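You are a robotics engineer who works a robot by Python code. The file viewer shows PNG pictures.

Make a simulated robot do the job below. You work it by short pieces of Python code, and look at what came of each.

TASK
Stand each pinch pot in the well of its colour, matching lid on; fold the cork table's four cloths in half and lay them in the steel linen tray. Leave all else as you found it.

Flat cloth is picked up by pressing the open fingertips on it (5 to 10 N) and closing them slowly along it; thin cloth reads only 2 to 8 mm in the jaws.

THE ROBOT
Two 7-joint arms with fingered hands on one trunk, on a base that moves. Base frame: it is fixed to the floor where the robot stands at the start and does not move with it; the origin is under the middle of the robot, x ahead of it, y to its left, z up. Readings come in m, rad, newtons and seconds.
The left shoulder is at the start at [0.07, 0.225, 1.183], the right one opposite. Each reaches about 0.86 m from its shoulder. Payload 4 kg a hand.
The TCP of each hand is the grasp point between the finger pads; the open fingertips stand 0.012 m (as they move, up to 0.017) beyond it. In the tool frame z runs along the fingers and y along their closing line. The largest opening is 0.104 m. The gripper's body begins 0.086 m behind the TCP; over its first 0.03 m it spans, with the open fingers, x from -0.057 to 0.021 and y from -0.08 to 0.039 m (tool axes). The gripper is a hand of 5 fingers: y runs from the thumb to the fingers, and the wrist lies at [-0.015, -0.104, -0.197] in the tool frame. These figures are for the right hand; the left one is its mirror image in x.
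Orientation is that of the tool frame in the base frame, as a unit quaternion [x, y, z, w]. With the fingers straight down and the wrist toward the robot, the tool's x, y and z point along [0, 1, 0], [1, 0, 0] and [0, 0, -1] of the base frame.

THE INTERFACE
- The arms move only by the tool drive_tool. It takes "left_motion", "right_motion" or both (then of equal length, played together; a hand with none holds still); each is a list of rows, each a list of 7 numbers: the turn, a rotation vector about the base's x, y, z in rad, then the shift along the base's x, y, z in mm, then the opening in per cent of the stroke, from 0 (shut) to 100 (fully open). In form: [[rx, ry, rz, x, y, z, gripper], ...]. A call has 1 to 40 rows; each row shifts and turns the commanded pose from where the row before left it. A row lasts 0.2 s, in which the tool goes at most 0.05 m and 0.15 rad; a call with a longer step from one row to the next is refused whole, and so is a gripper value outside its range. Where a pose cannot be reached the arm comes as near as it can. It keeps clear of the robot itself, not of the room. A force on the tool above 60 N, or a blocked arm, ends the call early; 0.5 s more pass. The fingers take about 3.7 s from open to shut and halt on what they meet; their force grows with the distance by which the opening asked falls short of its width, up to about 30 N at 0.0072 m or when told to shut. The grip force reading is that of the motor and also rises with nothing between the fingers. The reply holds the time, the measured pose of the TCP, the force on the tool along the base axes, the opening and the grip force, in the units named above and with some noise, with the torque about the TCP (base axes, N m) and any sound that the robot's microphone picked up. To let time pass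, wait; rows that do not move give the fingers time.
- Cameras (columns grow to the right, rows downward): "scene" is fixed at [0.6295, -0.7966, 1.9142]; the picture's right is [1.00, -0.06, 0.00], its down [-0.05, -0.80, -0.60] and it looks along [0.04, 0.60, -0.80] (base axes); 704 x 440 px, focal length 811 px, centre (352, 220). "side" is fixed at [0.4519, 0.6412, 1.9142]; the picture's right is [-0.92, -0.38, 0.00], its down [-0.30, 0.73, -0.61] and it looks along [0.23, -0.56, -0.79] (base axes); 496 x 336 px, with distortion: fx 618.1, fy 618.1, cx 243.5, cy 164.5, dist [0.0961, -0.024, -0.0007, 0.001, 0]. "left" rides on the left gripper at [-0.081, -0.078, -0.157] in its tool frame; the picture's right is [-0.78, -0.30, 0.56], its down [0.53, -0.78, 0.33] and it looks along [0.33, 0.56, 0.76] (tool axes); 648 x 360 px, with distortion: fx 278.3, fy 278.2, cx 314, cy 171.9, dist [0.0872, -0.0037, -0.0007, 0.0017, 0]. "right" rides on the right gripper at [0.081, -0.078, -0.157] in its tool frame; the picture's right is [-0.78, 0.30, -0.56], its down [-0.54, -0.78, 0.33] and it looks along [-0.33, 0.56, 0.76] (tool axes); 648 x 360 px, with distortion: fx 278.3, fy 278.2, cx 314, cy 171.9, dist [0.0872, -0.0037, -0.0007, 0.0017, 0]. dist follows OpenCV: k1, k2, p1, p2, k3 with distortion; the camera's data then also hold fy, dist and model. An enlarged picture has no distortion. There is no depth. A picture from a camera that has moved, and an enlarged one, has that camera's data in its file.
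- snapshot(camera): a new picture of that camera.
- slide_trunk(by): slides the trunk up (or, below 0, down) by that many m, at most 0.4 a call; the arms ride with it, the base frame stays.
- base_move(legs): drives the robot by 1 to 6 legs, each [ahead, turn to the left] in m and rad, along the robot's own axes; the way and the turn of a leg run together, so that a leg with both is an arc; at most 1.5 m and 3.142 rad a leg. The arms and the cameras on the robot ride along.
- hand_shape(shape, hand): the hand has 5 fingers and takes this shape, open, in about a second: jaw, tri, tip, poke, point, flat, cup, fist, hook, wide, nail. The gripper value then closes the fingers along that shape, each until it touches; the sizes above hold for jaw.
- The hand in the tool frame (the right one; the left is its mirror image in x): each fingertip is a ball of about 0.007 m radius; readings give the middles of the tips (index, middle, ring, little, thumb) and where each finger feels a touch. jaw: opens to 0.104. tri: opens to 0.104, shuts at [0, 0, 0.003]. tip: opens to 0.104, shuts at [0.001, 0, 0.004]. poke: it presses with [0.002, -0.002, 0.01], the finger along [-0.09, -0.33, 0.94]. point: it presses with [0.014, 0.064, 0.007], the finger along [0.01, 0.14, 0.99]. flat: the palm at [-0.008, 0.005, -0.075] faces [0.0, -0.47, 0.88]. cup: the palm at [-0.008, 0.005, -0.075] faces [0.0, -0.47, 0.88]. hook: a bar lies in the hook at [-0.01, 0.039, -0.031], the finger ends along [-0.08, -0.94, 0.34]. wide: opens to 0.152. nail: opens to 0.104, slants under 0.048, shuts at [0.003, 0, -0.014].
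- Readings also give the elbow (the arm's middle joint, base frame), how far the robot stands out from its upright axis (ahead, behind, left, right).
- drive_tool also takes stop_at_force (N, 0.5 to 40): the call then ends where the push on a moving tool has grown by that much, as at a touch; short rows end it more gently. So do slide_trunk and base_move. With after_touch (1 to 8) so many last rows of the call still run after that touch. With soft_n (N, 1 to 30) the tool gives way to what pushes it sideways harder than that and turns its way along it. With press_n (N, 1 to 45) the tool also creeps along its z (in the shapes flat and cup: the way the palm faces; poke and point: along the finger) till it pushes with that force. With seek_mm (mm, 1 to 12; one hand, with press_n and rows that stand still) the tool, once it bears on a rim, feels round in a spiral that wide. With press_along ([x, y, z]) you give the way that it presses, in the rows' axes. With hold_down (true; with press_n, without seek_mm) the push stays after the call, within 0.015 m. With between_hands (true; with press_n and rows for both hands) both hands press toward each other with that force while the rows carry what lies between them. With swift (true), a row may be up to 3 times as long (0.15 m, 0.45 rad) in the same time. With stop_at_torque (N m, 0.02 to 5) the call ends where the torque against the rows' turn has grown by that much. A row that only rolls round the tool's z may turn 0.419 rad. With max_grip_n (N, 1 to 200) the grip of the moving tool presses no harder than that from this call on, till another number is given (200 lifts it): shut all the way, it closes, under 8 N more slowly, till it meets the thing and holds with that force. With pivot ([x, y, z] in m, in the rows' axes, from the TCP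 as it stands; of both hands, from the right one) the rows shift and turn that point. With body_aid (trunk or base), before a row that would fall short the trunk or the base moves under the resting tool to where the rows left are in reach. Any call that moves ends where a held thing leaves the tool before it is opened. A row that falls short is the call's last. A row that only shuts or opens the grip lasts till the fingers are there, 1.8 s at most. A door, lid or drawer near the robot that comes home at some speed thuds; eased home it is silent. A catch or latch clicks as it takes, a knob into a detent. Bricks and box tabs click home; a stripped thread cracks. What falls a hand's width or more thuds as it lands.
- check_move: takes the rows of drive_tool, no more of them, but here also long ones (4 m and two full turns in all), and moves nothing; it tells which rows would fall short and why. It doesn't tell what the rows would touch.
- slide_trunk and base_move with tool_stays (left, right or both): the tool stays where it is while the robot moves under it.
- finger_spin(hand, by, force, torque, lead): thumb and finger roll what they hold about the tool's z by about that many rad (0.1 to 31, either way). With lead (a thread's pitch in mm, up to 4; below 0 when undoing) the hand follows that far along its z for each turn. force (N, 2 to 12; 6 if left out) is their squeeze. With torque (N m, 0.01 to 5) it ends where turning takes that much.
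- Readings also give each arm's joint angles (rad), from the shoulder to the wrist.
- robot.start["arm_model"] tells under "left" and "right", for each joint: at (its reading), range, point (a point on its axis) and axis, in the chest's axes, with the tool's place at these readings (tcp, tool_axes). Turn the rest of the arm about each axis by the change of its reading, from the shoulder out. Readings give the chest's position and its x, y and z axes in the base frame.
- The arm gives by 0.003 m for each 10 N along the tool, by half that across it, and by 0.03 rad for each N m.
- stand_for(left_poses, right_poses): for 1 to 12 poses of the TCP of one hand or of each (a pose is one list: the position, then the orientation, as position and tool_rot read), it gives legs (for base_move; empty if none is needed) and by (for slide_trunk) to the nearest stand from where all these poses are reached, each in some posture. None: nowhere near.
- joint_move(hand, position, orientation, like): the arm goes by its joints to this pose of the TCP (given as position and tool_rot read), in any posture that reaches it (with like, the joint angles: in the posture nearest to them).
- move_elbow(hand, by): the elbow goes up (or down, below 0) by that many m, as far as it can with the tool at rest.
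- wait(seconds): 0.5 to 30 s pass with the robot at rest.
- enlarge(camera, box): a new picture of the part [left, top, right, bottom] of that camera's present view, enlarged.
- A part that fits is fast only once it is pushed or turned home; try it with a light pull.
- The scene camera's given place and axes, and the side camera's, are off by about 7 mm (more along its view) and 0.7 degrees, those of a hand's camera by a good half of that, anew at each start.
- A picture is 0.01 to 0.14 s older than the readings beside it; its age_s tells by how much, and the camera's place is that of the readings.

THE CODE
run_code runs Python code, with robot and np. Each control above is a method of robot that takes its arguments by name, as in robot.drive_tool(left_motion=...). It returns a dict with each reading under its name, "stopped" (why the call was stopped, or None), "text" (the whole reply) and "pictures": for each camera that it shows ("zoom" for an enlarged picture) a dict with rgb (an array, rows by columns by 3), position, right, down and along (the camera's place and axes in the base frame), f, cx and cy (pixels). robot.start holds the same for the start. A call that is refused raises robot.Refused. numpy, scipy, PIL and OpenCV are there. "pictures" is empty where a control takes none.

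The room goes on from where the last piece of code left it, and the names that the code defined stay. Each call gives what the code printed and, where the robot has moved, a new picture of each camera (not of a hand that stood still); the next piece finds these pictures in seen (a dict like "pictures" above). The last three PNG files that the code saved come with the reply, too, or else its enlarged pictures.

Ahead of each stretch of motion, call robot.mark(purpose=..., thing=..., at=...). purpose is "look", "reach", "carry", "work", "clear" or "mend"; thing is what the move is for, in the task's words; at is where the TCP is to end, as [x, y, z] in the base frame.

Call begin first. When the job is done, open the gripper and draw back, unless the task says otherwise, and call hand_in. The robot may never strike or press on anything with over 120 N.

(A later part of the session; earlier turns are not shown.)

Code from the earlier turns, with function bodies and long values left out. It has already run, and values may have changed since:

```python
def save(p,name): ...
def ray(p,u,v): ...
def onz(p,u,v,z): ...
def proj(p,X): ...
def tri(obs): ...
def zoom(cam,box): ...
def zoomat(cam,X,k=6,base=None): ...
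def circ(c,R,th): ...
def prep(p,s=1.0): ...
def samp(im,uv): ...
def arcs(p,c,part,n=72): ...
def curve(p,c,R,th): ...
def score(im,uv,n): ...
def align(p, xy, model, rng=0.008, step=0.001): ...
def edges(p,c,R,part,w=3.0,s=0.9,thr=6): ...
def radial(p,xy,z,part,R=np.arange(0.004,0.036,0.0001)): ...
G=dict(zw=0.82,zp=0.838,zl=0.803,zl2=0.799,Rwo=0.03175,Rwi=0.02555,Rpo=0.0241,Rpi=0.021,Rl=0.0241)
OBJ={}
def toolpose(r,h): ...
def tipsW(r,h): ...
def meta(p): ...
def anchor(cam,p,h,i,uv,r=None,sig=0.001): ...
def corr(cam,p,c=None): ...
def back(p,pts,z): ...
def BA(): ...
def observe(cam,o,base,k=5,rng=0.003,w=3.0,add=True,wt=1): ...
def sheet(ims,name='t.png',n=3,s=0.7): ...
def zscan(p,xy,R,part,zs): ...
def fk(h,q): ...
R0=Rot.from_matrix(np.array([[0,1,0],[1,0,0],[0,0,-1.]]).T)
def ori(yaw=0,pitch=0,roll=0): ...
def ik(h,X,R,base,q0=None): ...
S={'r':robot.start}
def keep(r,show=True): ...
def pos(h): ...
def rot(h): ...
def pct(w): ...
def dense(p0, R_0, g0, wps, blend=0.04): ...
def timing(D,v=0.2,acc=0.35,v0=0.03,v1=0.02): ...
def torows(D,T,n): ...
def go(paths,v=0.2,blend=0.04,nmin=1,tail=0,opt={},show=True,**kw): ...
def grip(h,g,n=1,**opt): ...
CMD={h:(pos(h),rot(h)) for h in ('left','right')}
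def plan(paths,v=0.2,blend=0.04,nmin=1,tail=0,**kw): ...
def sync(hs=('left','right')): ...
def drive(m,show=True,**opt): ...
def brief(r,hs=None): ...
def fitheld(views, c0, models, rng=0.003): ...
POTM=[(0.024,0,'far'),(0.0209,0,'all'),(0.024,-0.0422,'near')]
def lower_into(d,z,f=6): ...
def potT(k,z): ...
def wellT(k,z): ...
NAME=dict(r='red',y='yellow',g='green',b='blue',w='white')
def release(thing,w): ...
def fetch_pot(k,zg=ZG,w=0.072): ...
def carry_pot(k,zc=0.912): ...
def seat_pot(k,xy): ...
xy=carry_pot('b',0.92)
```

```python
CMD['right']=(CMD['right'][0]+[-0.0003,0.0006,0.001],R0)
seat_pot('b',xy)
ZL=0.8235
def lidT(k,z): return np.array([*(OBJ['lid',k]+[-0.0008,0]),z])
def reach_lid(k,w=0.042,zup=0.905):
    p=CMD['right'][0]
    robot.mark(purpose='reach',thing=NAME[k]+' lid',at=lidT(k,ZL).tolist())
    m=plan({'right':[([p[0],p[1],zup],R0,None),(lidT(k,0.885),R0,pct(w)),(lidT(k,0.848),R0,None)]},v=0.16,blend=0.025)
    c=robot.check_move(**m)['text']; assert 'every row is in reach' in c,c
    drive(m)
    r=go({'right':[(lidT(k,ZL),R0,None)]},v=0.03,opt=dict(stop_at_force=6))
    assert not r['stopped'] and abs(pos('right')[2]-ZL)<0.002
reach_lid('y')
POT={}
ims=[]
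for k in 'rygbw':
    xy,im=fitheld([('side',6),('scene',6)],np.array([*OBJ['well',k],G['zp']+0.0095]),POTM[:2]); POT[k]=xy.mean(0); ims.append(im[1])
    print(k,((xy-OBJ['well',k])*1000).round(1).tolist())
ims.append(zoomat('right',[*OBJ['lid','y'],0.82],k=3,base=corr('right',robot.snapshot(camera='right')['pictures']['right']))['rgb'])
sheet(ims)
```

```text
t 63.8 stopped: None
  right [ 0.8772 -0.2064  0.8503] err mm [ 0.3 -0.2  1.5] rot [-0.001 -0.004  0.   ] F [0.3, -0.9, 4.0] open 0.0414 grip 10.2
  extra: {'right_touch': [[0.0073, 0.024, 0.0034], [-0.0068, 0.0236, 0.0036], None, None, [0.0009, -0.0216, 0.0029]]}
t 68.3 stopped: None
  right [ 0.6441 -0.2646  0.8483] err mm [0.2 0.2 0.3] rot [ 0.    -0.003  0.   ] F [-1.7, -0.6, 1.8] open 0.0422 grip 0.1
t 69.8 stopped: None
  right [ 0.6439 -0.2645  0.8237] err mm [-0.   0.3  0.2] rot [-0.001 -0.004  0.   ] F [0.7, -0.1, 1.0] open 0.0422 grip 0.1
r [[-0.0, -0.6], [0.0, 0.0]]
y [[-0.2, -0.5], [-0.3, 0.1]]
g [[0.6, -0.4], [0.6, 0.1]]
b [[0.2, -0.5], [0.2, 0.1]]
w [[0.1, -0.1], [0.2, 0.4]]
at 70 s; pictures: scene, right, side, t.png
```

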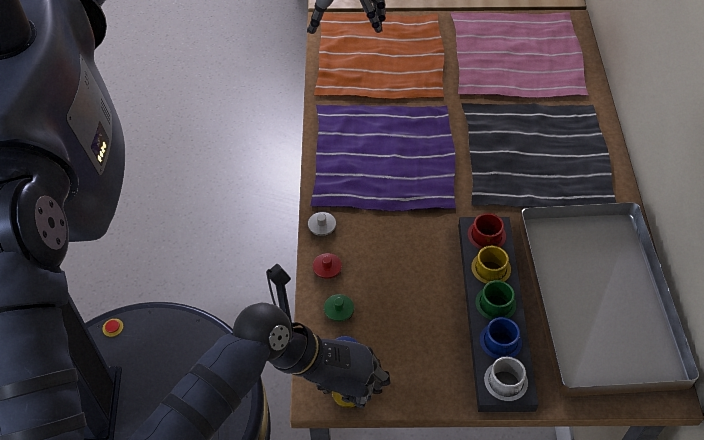

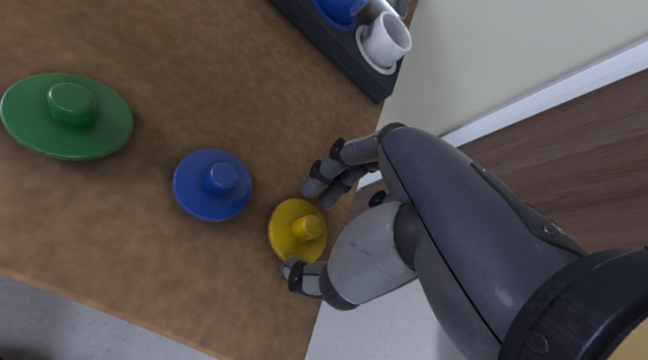

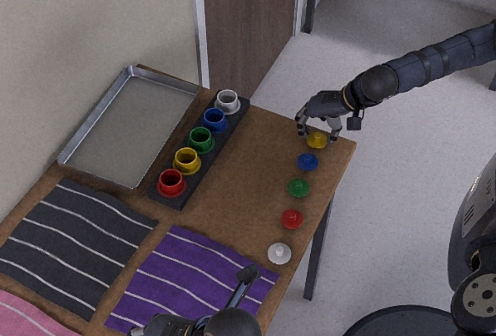

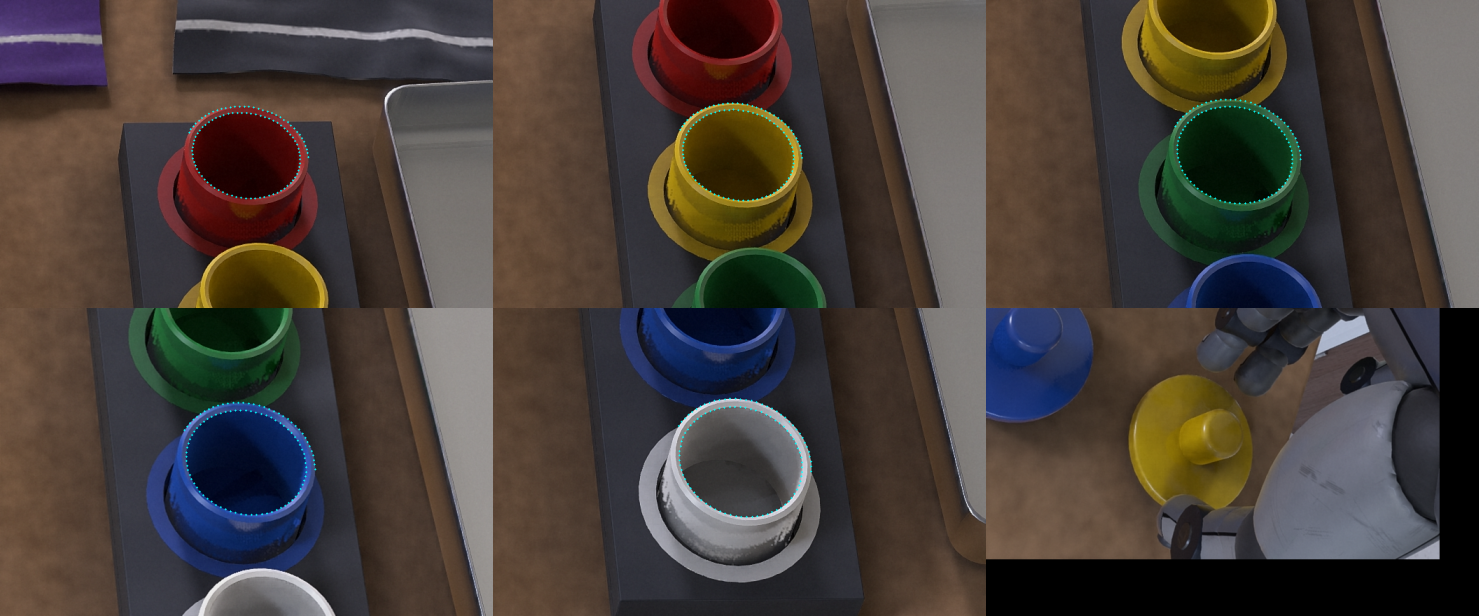

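```python
r=grip('right',pct(0.004),max_grip_n=8); print(r['right_fingertips'])
LIDM=[(0.0239,0,'far'),(0.0239,-0.0036,'near')]
xy,ims=fitheld([('right',3.5),('side',6),('scene',6)],np.array([*OBJ['lid','y'],G['zl']]),LIDM); print((xy-OBJ['lid','y'])*1000); sheet(ims,s=0.8)
```

```text
t 71.7 stopped: None
  right [ 0.6437 -0.2643  0.8236] err mm [-0.2  0.5  0.1] rot [ 0.    -0.003  0.   ] F [0.6, -0.2, 1.0] open 0.0117 grip 5.2
  extra: {'left_mean force': [1.15, -0.65, 0.78], 'right_mean force': [0.6, -0.25, 1.08], 'right_touch': [[0.0051, 0.0068, 0.0033], [-0.0061, 0.0082, 0.0031], None, None, [0.0003, -0.0073, 0.0031]]}
[[0.0088, 0.0113, 0.004], [-0.0084, 0.012, 0.0033], [-0.0249, -0.0067, -0.0588], [-0.0362, -0.0084, -0.0647], [-0.0001, -0.0128, 0.0014]]
[[ 0.9515 -0.4493]
 [ 0.9828 -0.8667]
 [ 0.4712  0.5076]]
at 72 s; pictures: scene, right, side, t.png
```

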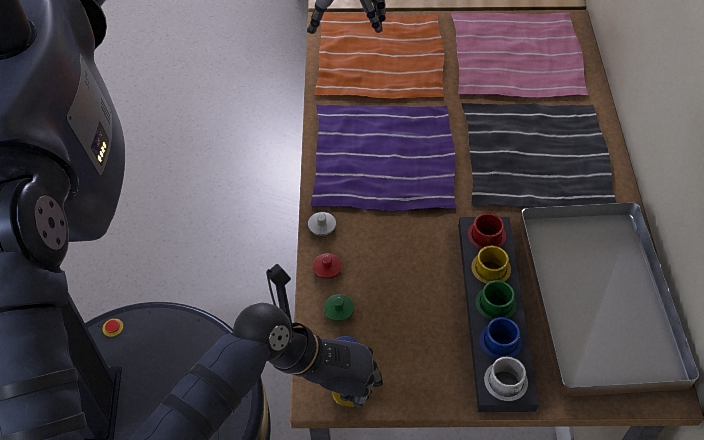

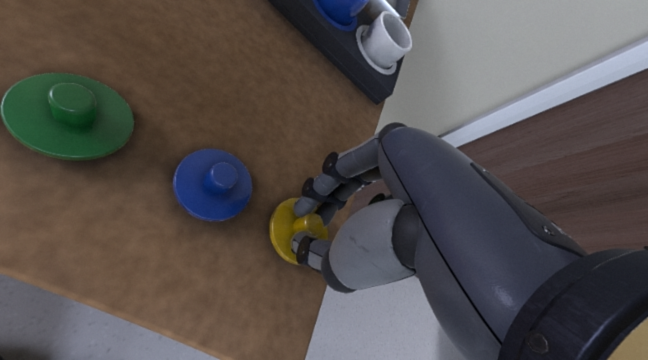

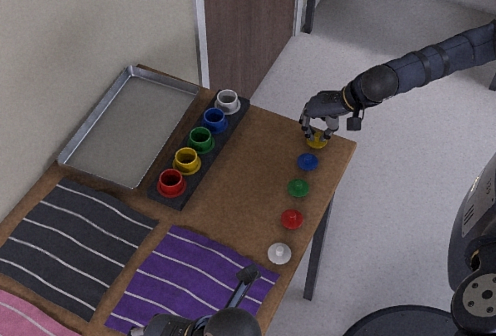

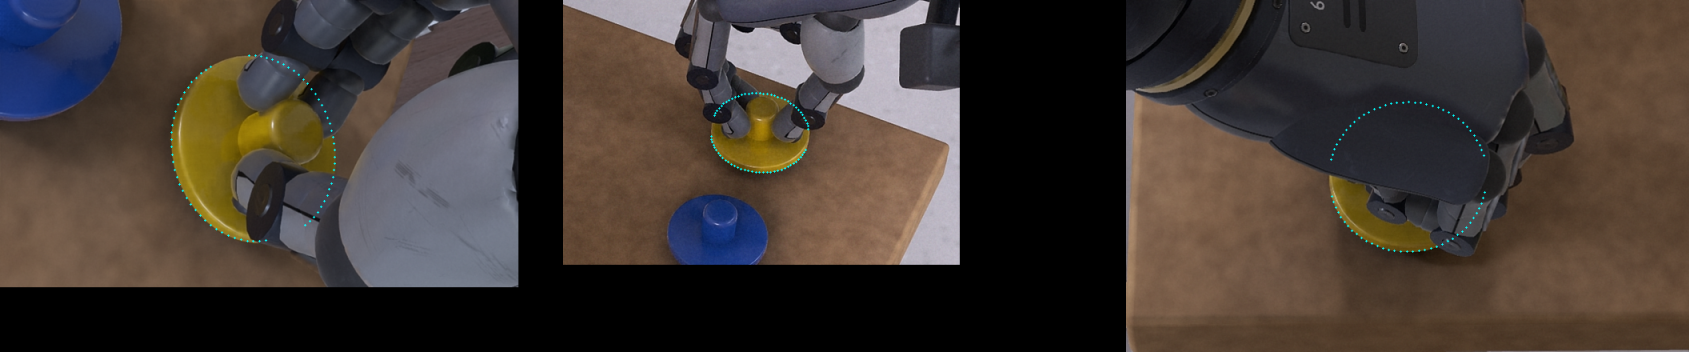

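```python
def carry_lid(k,zc=0.915):
    S['zg']=pos('right')[2]; dz=S['zg']-ZL
    T=lambda z:np.array([*(POT[k]-[0.0012,0]),z+dz])
    robot.mark(purpose='carry',thing=NAME[k]+' lid',at=T(0.872).tolist())
    p=CMD['right'][0]
    m=plan({'right':[([p[0],p[1],0.875],R0,None),(T(zc)+[-0.07,0,0],R0,None),(T(zc),R0,None),(T(0.887),R0,None)]},v=0.16,blend=0.025)
    drive(m)
    xy,ims=fitheld([('right',3.5),('side',6),('scene',6)],np.array([*POT[k],G['zl']+pos('right')[2]-S['zg']]),LIDM)
    print((xy-POT[k])*1000); sheet(ims,s=0.8)
    return xy
xy=carry_lid('y')
```

```text
t 75.1 stopped: None
  right [ 0.8858 -0.074   0.8872] err mm [0.4 0.7 0.1] rot [-0.001 -0.001  0.003] F [-0.3, 0.3, 2.4] open 0.0091 grip 5.8
  extra: {'right_touch': [[0.0047, 0.0055, 0.0033], [-0.0056, 0.0066, 0.0038], None, None, [-0.0011, -0.0072, 0.0032]]}
[[ 0.5388 -0.134 ]
 [ 0.665   0.0243]
 [ 0.8095  0.2897]]
at 75 s; pictures: scene, right, side, t.png
```

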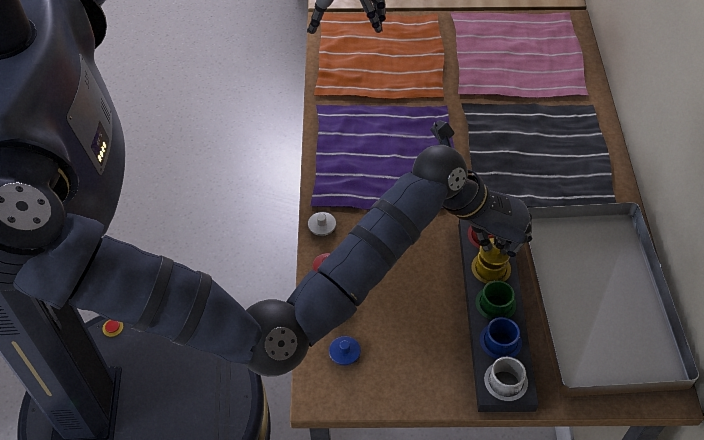

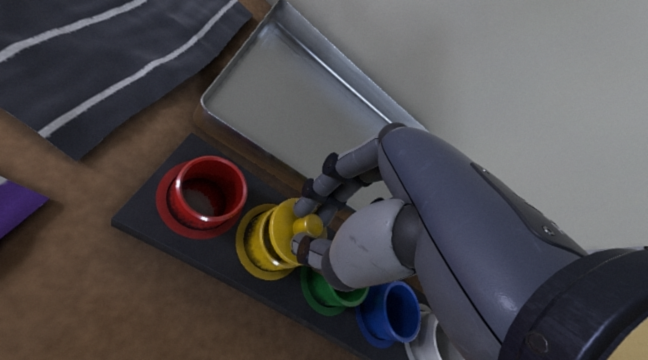

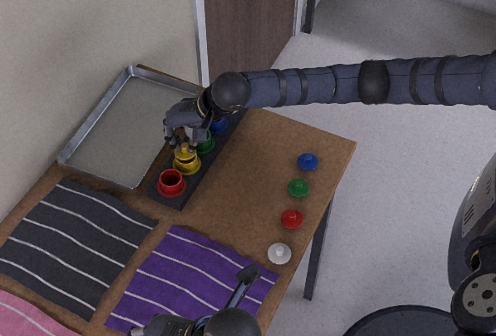

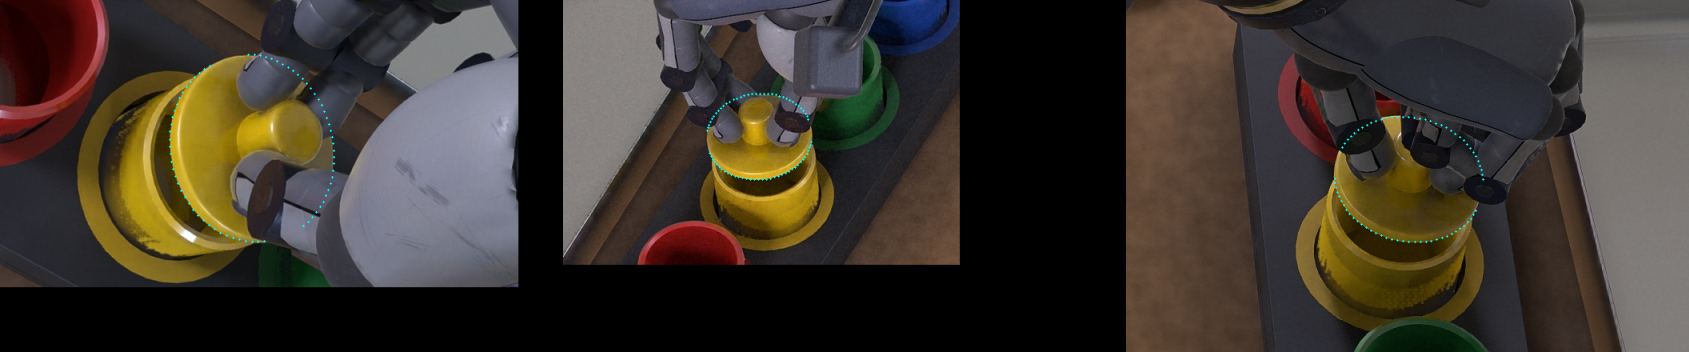

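```python
d=POT['y']-np.median(xy,0)
r=lower_into(d,0.869,f=8); print(r['text'].split('\n')[0:1],[l for l in r['text'].split('\n') if 'sound' in l or 'click' in l])
def lidz(k):
    out=[];ims=[]
    for cam,kk in [('right',3.5),('side',6),('scene',6)]:
        base=corr(cam,robot.snapshot(camera=cam)['pictures'][cam])
        p=corr(cam,zoomat(cam,[*POT[k],0.857],k=kk,base=base))
        print(cam,zscan(p,POT[k],0.0239,'near',np.arange(0.848,0.868,0.0002))); ims.append(p['rgb'])
    sheet(ims,s=0.8)
lidz('y')
```

```text
t 76.4 stopped: None
  right [ 0.8843 -0.074   0.8709] err mm [-0.5  0.7  1.9] rot [-0.001 -0.004  0.003] F [0.9, -0.7, 2.9] open 0.0094 grip 7.0
  extra: {'right_touch': [[0.0049, 0.0064, 0.0029], [-0.0057, 0.0068, 0.0041], None, None, [-0.0008, -0.0066, 0.003]]}
['t: 76.4'] []
right [(0.857, 5.2)]
side [(0.8562, 5.3), (0.8582, 5.6)]
scene [(0.8532, 4.0), (0.8578, 3.7)]
at 76 s; pictures: scene, right, side, t.png
```

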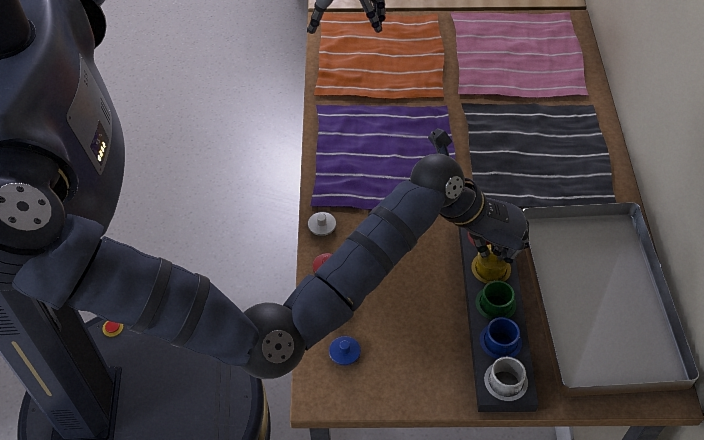

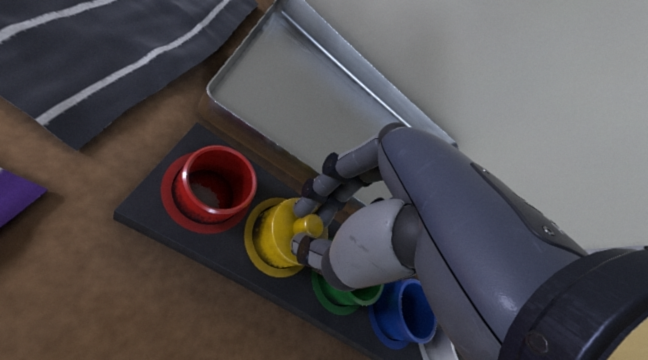

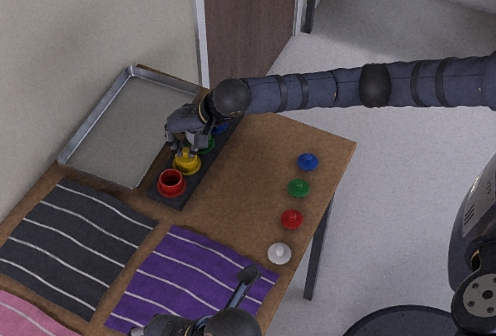

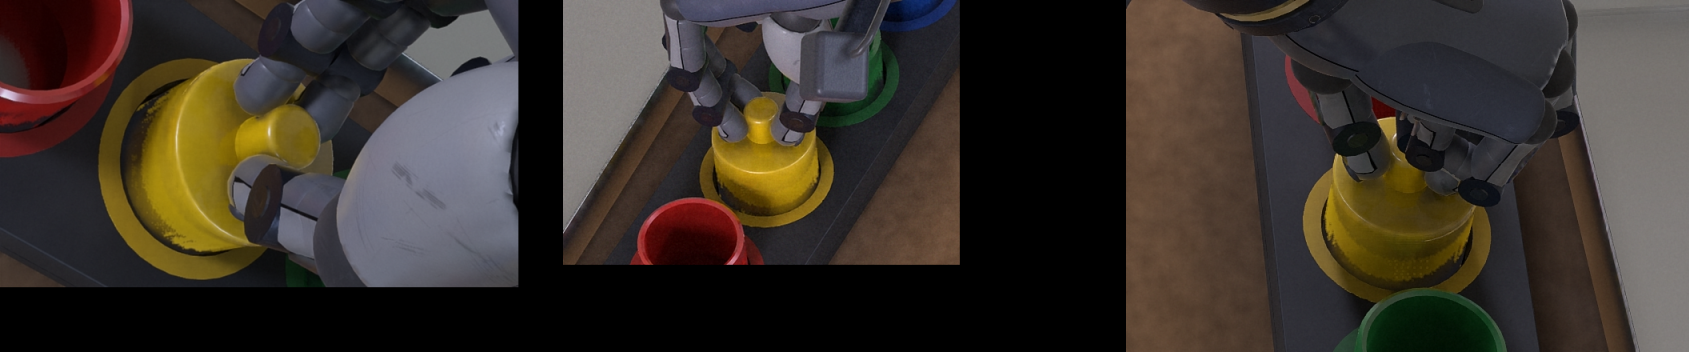

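```python
def lidT(k,z): return np.array([*(OBJ['lid',k]+[-0.0013,0]),z])
def take_lid(k):
    reach_lid(k,w=0.034,zup=0.91)
    r=grip('right',pct(0.004),max_grip_n=8)
    assert 0.007<r['right_opening']<0.015 and sum(t is not None for t in r['right_touch'])==3
def seat_lid(k,xy):
    d=POT[k]-np.median(xy,0); assert np.linalg.norm(d)<0.003
    r=lower_into(d,S['zg']+0.0454,f=8)
    assert pos('right')[2]<S['zg']+0.0495
    release(NAME[k]+' lid',0.026)
release('yellow lid',0.026)
take_lid('r')
xy=carry_lid('r')
```

```text
t 81.0 stopped: None
  right [ 0.6228 -0.0384  0.8477] err mm [-0.3  0.9 -0.3] rot [-0.001 -0.004  0.   ] F [0.5, -0.9, 1.5] open 0.0346 grip 0.0
t 82.4 stopped: None
  right [ 0.6237 -0.0387  0.8235] err mm [0.6 0.6 0. ] rot [-0.001 -0.004  0.   ] F [0.0, -0.4, 1.5] open 0.0346 grip 0.0
t 84.3 stopped: None
  right [ 0.6235 -0.0383  0.8238] err mm [0.4 1.  0.3] rot [-0.001 -0.004  0.   ] F [-0.1, -0.4, 1.8] open 0.0114 grip 4.7
  extra: {'left_mean force': [0.16, -0.11, 0.11], 'right_mean force': [0.16, -0.5, 1.74], 'right_touch': [None, [-0.0054, 0.0075, 0.0038], None, None, [0.0004, -0.0079, 0.0036]]}
Traceback (most recent call last):
  File "code30", line 13, in <module>
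    take_lid('r')
    ~~~~~~~~^^^^^
  File "code30", line 6, in take_lid
    assert 0.007<r['right_opening']<0.015 and sum(t is not None for t in r['right_touch'])==3
           ^^^^^^^^^^^^^^^^^^^^^^^^^^^^^^^^^^^^^^^^^^^^^^^^^^^^^^^^^^^^^^^^^^^^^^^^^^^^^^^^^^
AssertionError
at 84 s; pictures: scene, right, side
```

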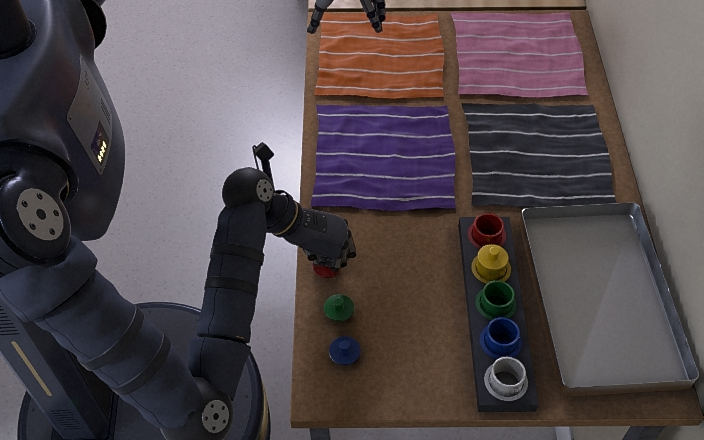

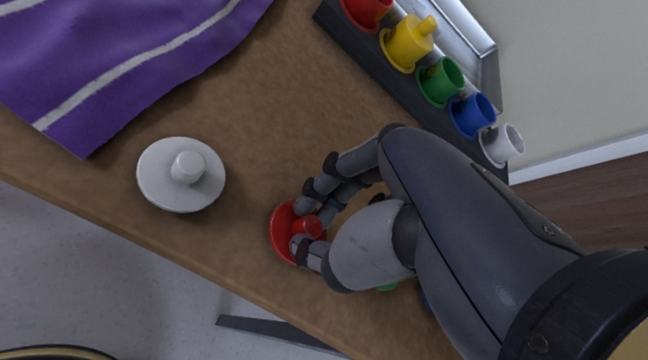

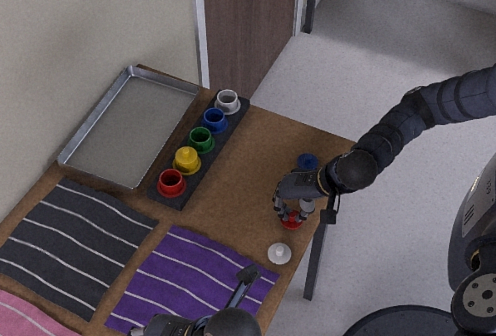

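```python
r=grip('right',pct(0.001),max_grip_n=8); print(r['right_fingertips'])
xy,ims=fitheld([('right',3.5),('side',6),('scene',6)],np.array([*OBJ['lid','r'],G['zl']]),LIDM); print((xy-OBJ['lid','r'])*1000); sheet(ims,s=0.8)
```

```text
t 85.0 stopped: None
  right [ 0.6235 -0.0384  0.8239] err mm [0.4 0.9 0.4] rot [-0.001 -0.004  0.   ] F [0.0, -0.5, 1.9] open 0.0099 grip 5.7
  extra: {'left_mean force': [0.16, -0.1, 0.1], 'right_mean force': [0.13, -0.46, 1.93], 'right_touch': [[0.0035, 0.0055, 0.0033], [-0.0053, 0.0069, 0.0046], None, None, [-0.0001, -0.0076, 0.0027]]}
[[0.0079, 0.0106, 0.0026], [-0.0083, 0.0114, 0.0039], [-0.0255, -0.0049, -0.0629], [-0.0373, -0.0069, -0.0692], [0.0001, -0.013, 0.003]]
[[ 0.0766  0.5813]
 [-0.2516  0.7177]
 [-0.3387  0.6327]]
at 85 s; pictures: scene, side, t.png
```

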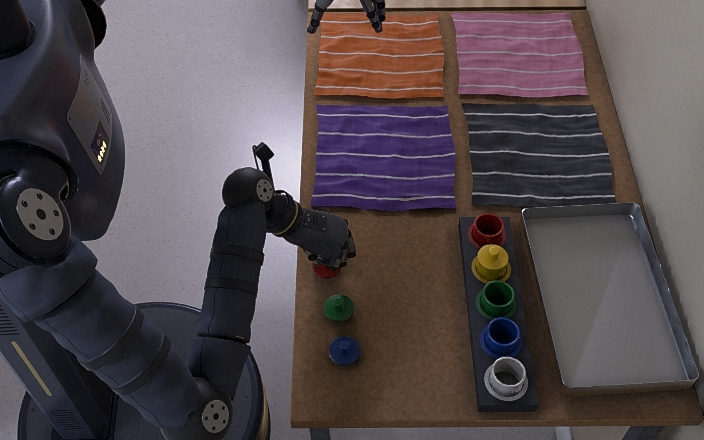

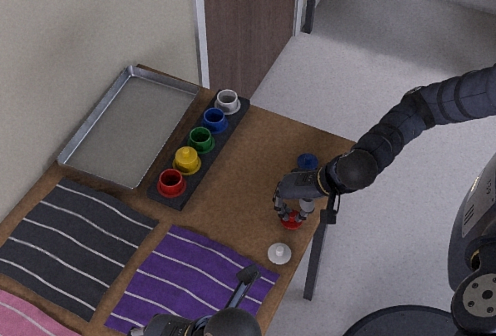

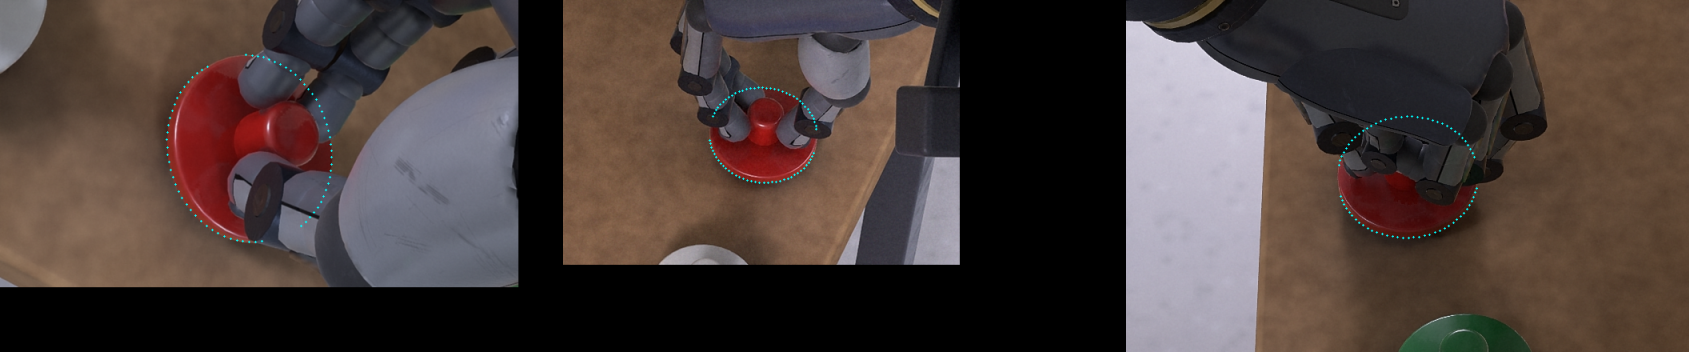

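```python
CMD['right']=(CMD['right'][0]+[0.0002,0.0007,0.0002],R0)
def take_lid(k):
    reach_lid(k,w=0.034,zup=0.91)
    r=grip('right',pct(0.001),max_grip_n=8)
    if sum(t is not None for t in r['right_touch'])<3: r=grip('right',pct(0.001),max_grip_n=8)
    assert 0.007<r['right_opening']<0.015 and sum(t is not None for t in r['right_touch'])==3
xy=carry_lid('r')
```

```text
t 88.1 stopped: None
  right [ 0.8898 -0.0089  0.8871] err mm [ 0.  -0.1 -0.3] rot [-0.001 -0.004  0.   ] F [-0.2, -0.2, 0.1] open 0.0098 grip 8.5
  extra: {'right_touch': [[0.0038, 0.0056, 0.0029], [-0.0052, 0.0071, 0.0041], None, None, [-0.0005, -0.0079, 0.0029]]}
[[-0.6265 -0.3552]
 [-0.7185 -0.5088]
 [-0.8234 -0.1032]]
at 88 s; pictures: scene, right, side, t.png
```

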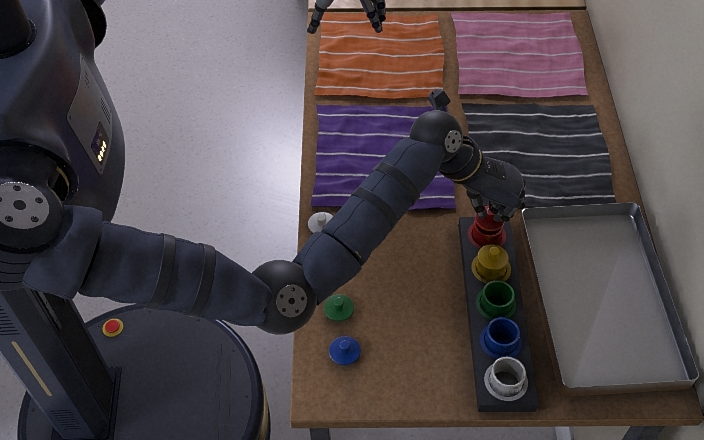

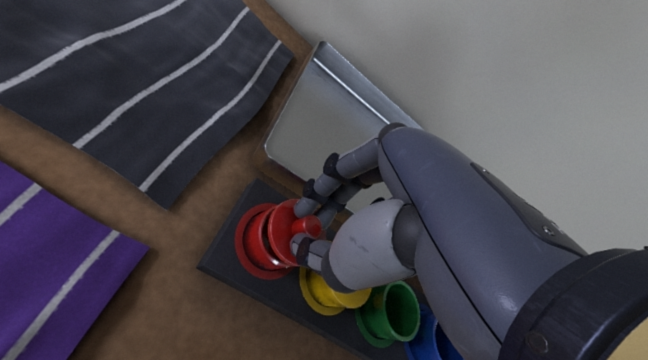

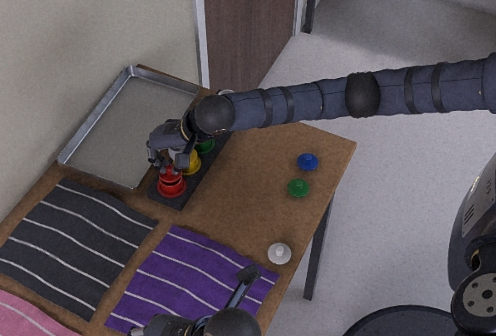

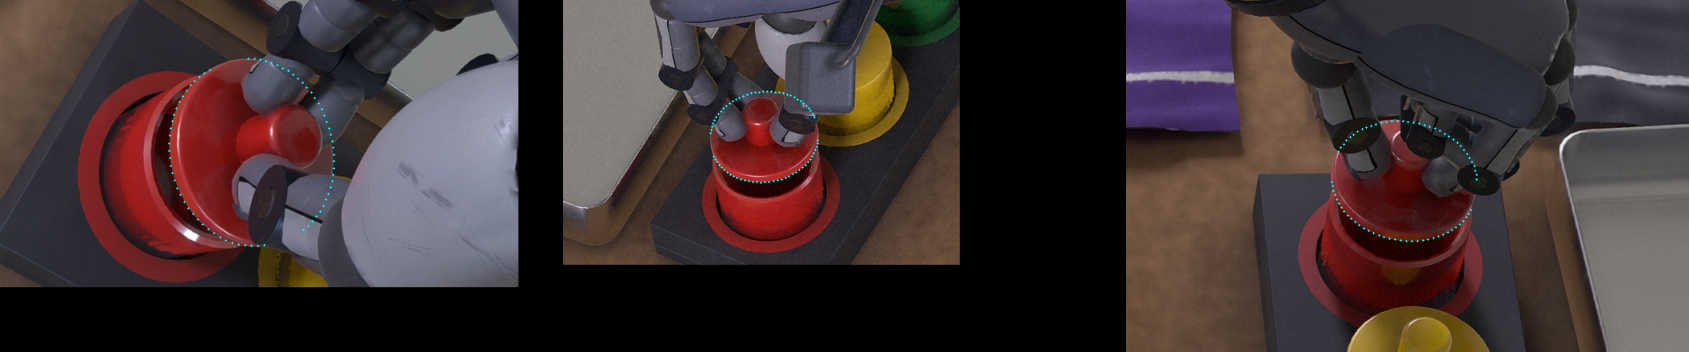

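```python
seat_lid('r',xy)
take_lid('w')
xy=carry_lid('w',0.925)
```

```text
t 89.3 stopped: None
  right [ 0.8906 -0.0082  0.8712] err mm [0.1 0.3 1.9] rot [-0.001 -0.004  0.003] F [-1.1, -0.4, 3.5] open 0.0102 grip 8.2
  extra: {'right_touch': [[0.0036, 0.0061, 0.0026], [-0.0053, 0.0073, 0.0037], None, None, [0.0003, -0.0081, 0.0028]]}
t 93.9 stopped: None
  right [0.6184 0.048  0.8476] err mm [-0.1  0.3 -0.4] rot [0. 0. 0.] F [0.7, -0.8, 0.7] open 0.0347 grip 0.1
t 95.3 stopped: None
  right [0.6185 0.0478 0.8234] err mm [ 0.   0.1 -0.1] rot [0. 0. 0.] F [-0.2, -0.2, 0.8] open 0.0347 grip 0.0
t 97.4 stopped: None
  right [0.6184 0.048  0.8239] err mm [-0.1  0.3  0.4] rot [0. 0. 0.] F [0.3, 0.0, 1.7] open 0.0054 grip 4.9
  extra: {'left_mean force': [-0.72, -0.45, -0.32], 'right_mean force': [-0.01, -0.21, 1.13], 'right_touch': [[0.0055, 0.0039, 0.0038], [-0.005, 0.0038, 0.005], None, None, [0.0011, -0.0101, 0.0033]]}
Traceback (most recent call last):
  File "code33", line 3, in <module>
    take_lid('w')
    ~~~~~~~~^^^^^
  File "code32", line 7, in take_lid
    assert 0.007<r['right_opening']<0.015 and sum(t is not None for t in r['right_touch'])==3
           ^^^^^^^^^^^^^^^^^^^^^^^^^^^^^^^^^^^^^^^^^^^^^^^^^^^^^^^^^^^^^^^^^^^^^^^^^^^^^^^^^^
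AssertionError
at 97 s; pictures: scene, right, side
```

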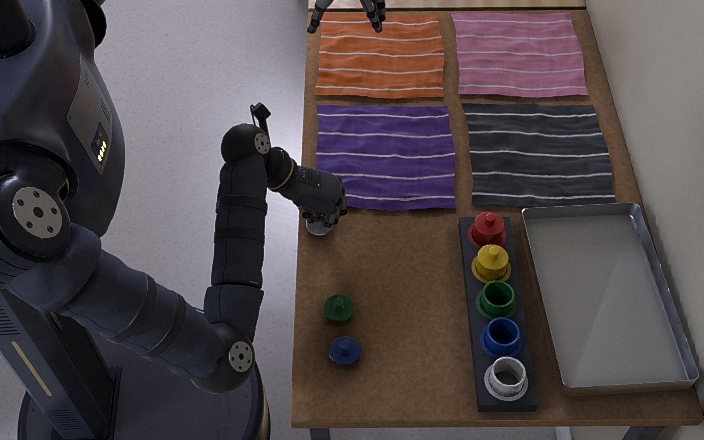

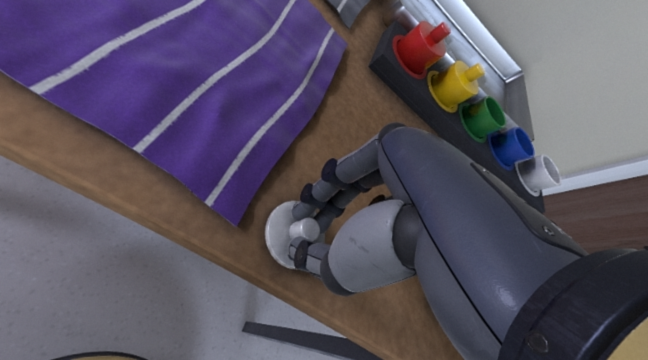

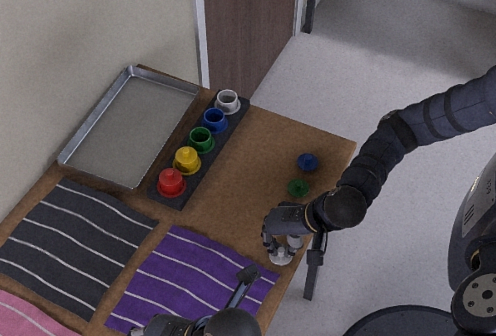

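```python
print(S['r']['right_fingertips'])
xy,ims=fitheld([('right',3.5),('side',6),('scene',6)],np.array([*OBJ['lid','w'],G['zl']]),LIDM,rng=0.006); print((xy-OBJ['lid','w'])*1000); sheet(ims,s=0.8)
```

```text
[[0.0087, 0.0075, 0.0036], [-0.0094, 0.0066, 0.0045], [-0.0249, -0.0069, -0.0613], [-0.0362, -0.0078, -0.0655], [0.001, -0.0156, 0.0033]]
[[-3.4158  1.1436]
 [-3.4476  1.0852]
 [-3.4854  1.1561]]
at 97 s; pictures: t.png
```

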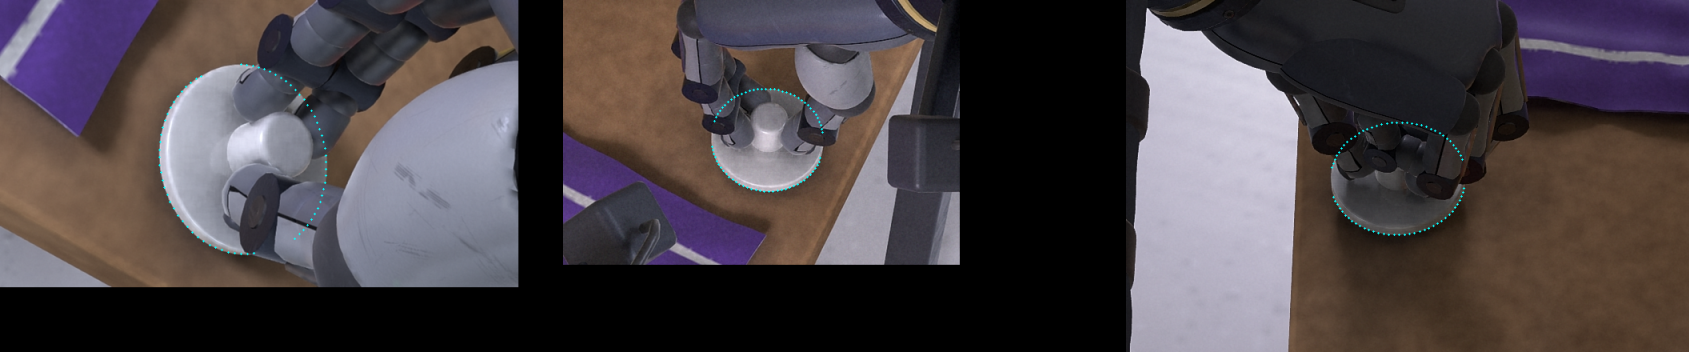

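```python
def lid_off(k):
    xy,ims=fitheld([('right',3.5),('side',6),('scene',6)],np.array([*OBJ['lid',k],G['zl']]),LIDM,rng=0.006)
    off=np.median(xy,0)-pos('right')[:2]; print('in-hand offset mm',off*1000,'spread',np.ptp(xy,axis=0)*1000); return off
def carry_lid(k,zc=0.915):
    off=lid_off(k); assert np.linalg.norm(off)<0.006
    S['zg']=pos('right')[2]; dz=S['zg']-ZL
    T=lambda z:np.array([*(POT[k]-off),z+dz])
    robot.mark(purpose='carry',thing=NAME[k]+' lid',at=T(0.872).tolist())
    p=CMD['right'][0]; u=(T(0)-p)[:2]; u/=np.linalg.norm(u)
    drive(plan({'right':[([p[0],p[1],0.875],R0,None),(T(zc)-[0.1*u[0],0.1*u[1],0],R0,None),(T(zc),R0,None),(T(0.887),R0,None)]},v=0.16,blend=0.025))
    xy,ims=fitheld([('right',3.5),('side',6),('scene',6)],np.array([*POT[k],G['zl']+pos('right')[2]-S['zg']]),LIDM,rng=0.004)
    print((xy-POT[k])*1000); sheet(ims,s=0.8)
    return xy
def take_lid(k):
    reach_lid(k,w=0.034,zup=0.91)
    r=grip('right',pct(0.002),max_grip_n=8)
    if sum(t is not None for t in r['right_touch'])<3: r=grip('right',pct(0.001),max_grip_n=8)
    assert 0.004<r['right_opening']<0.015 and sum(t is not None for t in r['right_touch'])==3
xy=carry_lid('w',0.92)
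```

```text
in-hand offset mm [-2.0773  0.813 ] spread [0.0657 0.0654]
t 101.4 stopped: None
  right [ 0.8777 -0.2733  0.8871] err mm [ 0.7 -0.5 -0.3] rot [0.001 0.001 0.   ] F [-0.1, -0.8, 1.7] open 0.0066 grip 5.3
  extra: {'right_touch': [[0.0055, 0.0031, 0.0047], [-0.0062, 0.0036, 0.0054], None, None, [-0.0003, -0.0103, 0.0028]]}
[[ 1.2839 -0.9996]
 [ 1.5243 -1.5328]
 [ 1.2759 -0.8131]]
at 101 s; pictures: scene, right, side, t.png
```

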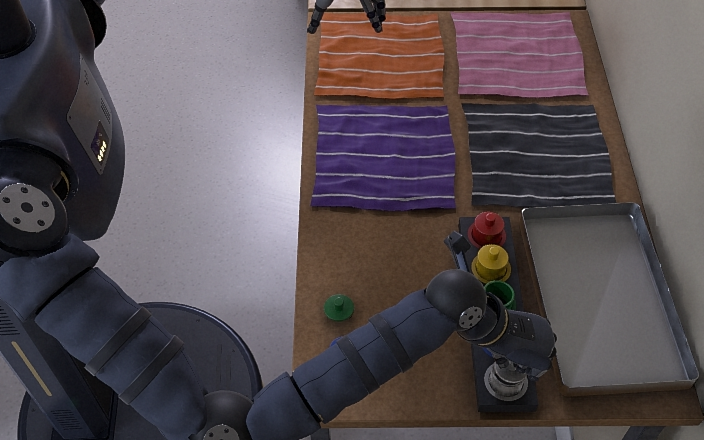

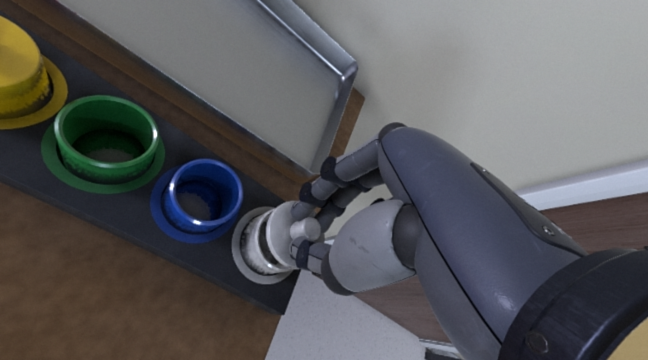

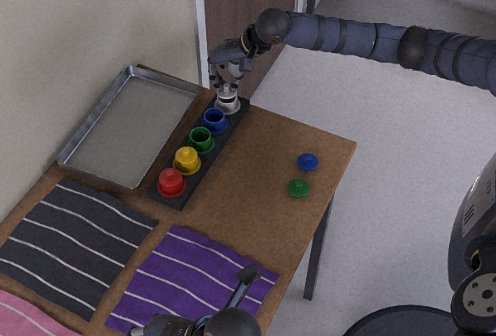

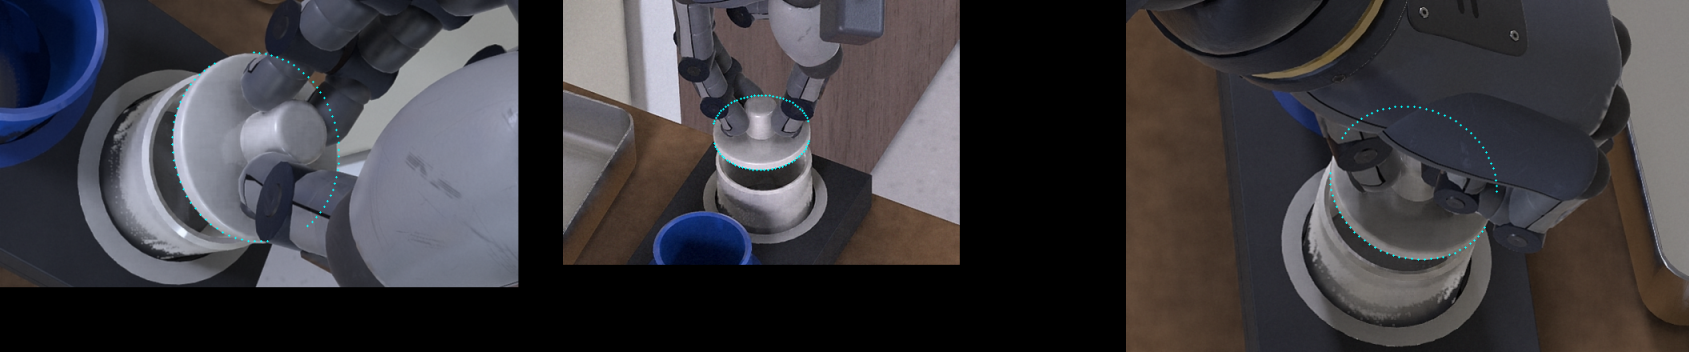

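```python
seat_lid('w',xy)
take_lid('b')
xy=carry_lid('b')
```

```text
t 102.7 stopped: None
  right [ 0.8754 -0.2717  0.8711] err mm [-0.3  0.1  1.8] rot [ 0.001 -0.001  0.   ] F [0.1, -0.7, 4.8] open 0.0059 grip 7.9
  extra: {'right_touch': [[0.0051, 0.0038, 0.0041], [-0.0058, 0.0034, 0.0053], None, None, [0.0002, -0.0101, 0.0027]]}
t 107.4 stopped: None
  right [ 0.6423 -0.1969  0.8474] err mm [-0.2 -0.  -0.6] rot [0.003 0.    0.   ] F [-0.4, -0.4, 2.0] open 0.0314 grip 0.1
t 108.9 stopped: None
  right [ 0.6427 -0.1973  0.8233] err mm [ 0.2 -0.4 -0.2] rot [0.003 0.    0.   ] F [0.1, -0.7, 0.4] open 0.0314 grip 0.1
t 110.6 stopped: None
  right [ 0.6427 -0.1974  0.8231] err mm [ 0.2 -0.5 -0.4] rot [0.001 0.001 0.   ] F [-0.6, -0.7, 0.9] open 0.0066 grip 5.7
  extra: {'left_mean force': [-0.5, -0.17, 0.1], 'right_mean force': [-0.09, -0.67, 0.73], 'right_touch': [[0.0047, 0.0066, 0.0038], [-0.0061, 0.0074, 0.0041], None, None, [0.001, -0.0063, 0.0033]]}
in-hand offset mm [1.8511 0.0653] spread [0.2348 0.4556]
t 113.5 stopped: None
  right [ 0.8772 -0.207   0.8864] err mm [ 0.1 -0.6 -0.2] rot [0.001 0.001 0.   ] F [-0.3, 0.0, 1.1] open 0.007 grip 8.0
  extra: {'right_touch': [[0.0049, 0.0065, 0.0036], [-0.0062, 0.0077, 0.0047], None, None, [0.0, -0.0057, 0.0034]]}
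[[ 0.4688 -0.4825]
 [ 0.7616 -0.4704]
 [ 0.4747 -0.4558]]
at 114 s; pictures: scene, right, side, t.png
```

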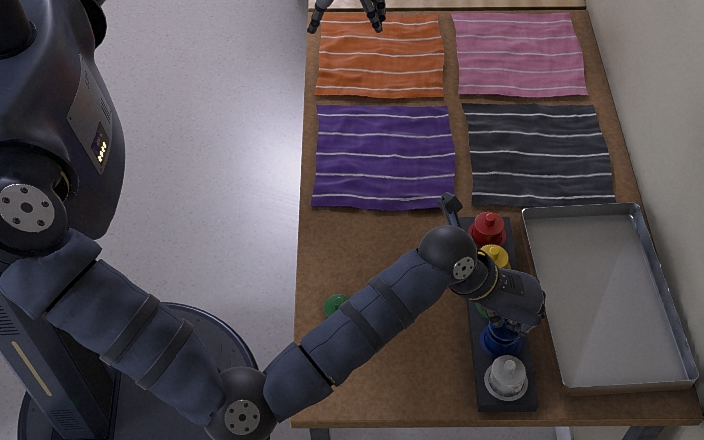

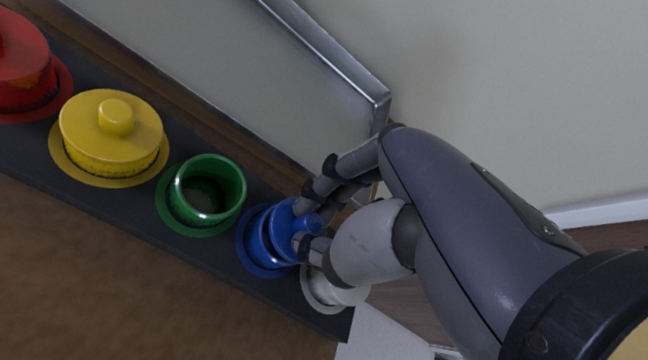

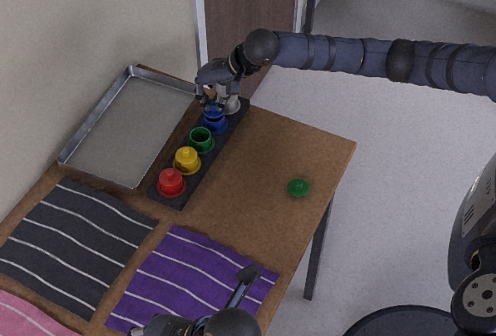

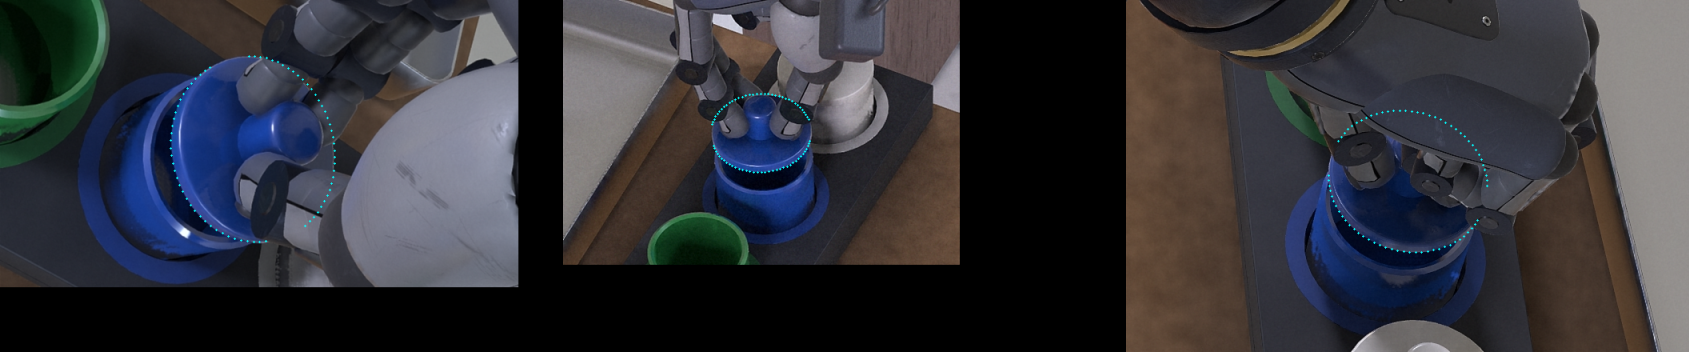

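```python
seat_lid('b',xy)
take_lid('g')
xy=carry_lid('g')
```

```text
t 114.8 stopped: None
  right [ 0.8765 -0.2061  0.8701] err mm [-0.2 -0.1  1.6] rot [ 0.001 -0.001  0.   ] F [-1.1, -0.8, 4.7] open 0.0072 grip 8.0
  extra: {'right_touch': [[0.005, 0.0067, 0.0037], [-0.0065, 0.009, 0.0048], None, None, [0.0002, -0.006, 0.0032]]}
t 120.0 stopped: None
  right [ 0.6373 -0.1211  0.8478] err mm [-0.5 -0.6 -0.2] rot [0.003 0.    0.   ] F [-0.3, -0.6, 1.8] open 0.0312 grip 0.1
t 121.4 stopped: None
  right [ 0.6376 -0.1216  0.8233] err mm [-0.2 -1.1 -0.2] rot [0.001 0.001 0.   ] F [0.8, -0.4, 0.6] open 0.0312 grip 0.1
t 123.1 stopped: None
  right [ 0.6377 -0.1216  0.8234] err mm [-0.1 -1.1 -0.1] rot [0.003 0.    0.   ] F [0.8, -0.1, 0.3] open 0.007 grip 7.9
  extra: {'left_mean force': [-0.82, -0.3, 0.4], 'right_mean force': [0.86, -0.21, 0.58], 'right_touch': [[0.0055, 0.0053, 0.0033], [-0.0047, 0.0061, 0.0046], None, None, [-0.0001, -0.0078, 0.0031]]}
in-hand offset mm [1.3551 0.4366] spread [0.3743 4.1415]
t 126.2 stopped: None
  right [ 0.882  -0.1419  0.8867] err mm [-0.1 -1.  -0.2] rot [0.001 0.001 0.   ] F [0.5, -1.1, 0.3] open 0.0067 grip 7.8
  extra: {'right_touch': [[0.0057, 0.0056, 0.0041], [-0.0053, 0.0062, 0.0046], None, None, [0.0003, -0.0072, 0.0025]]}
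[[-0.6506 -0.9159]
 [-0.1772 -1.2061]
 [-0.3209 -0.2724]]
at 126 s; pictures: scene, right, side, t.png
```

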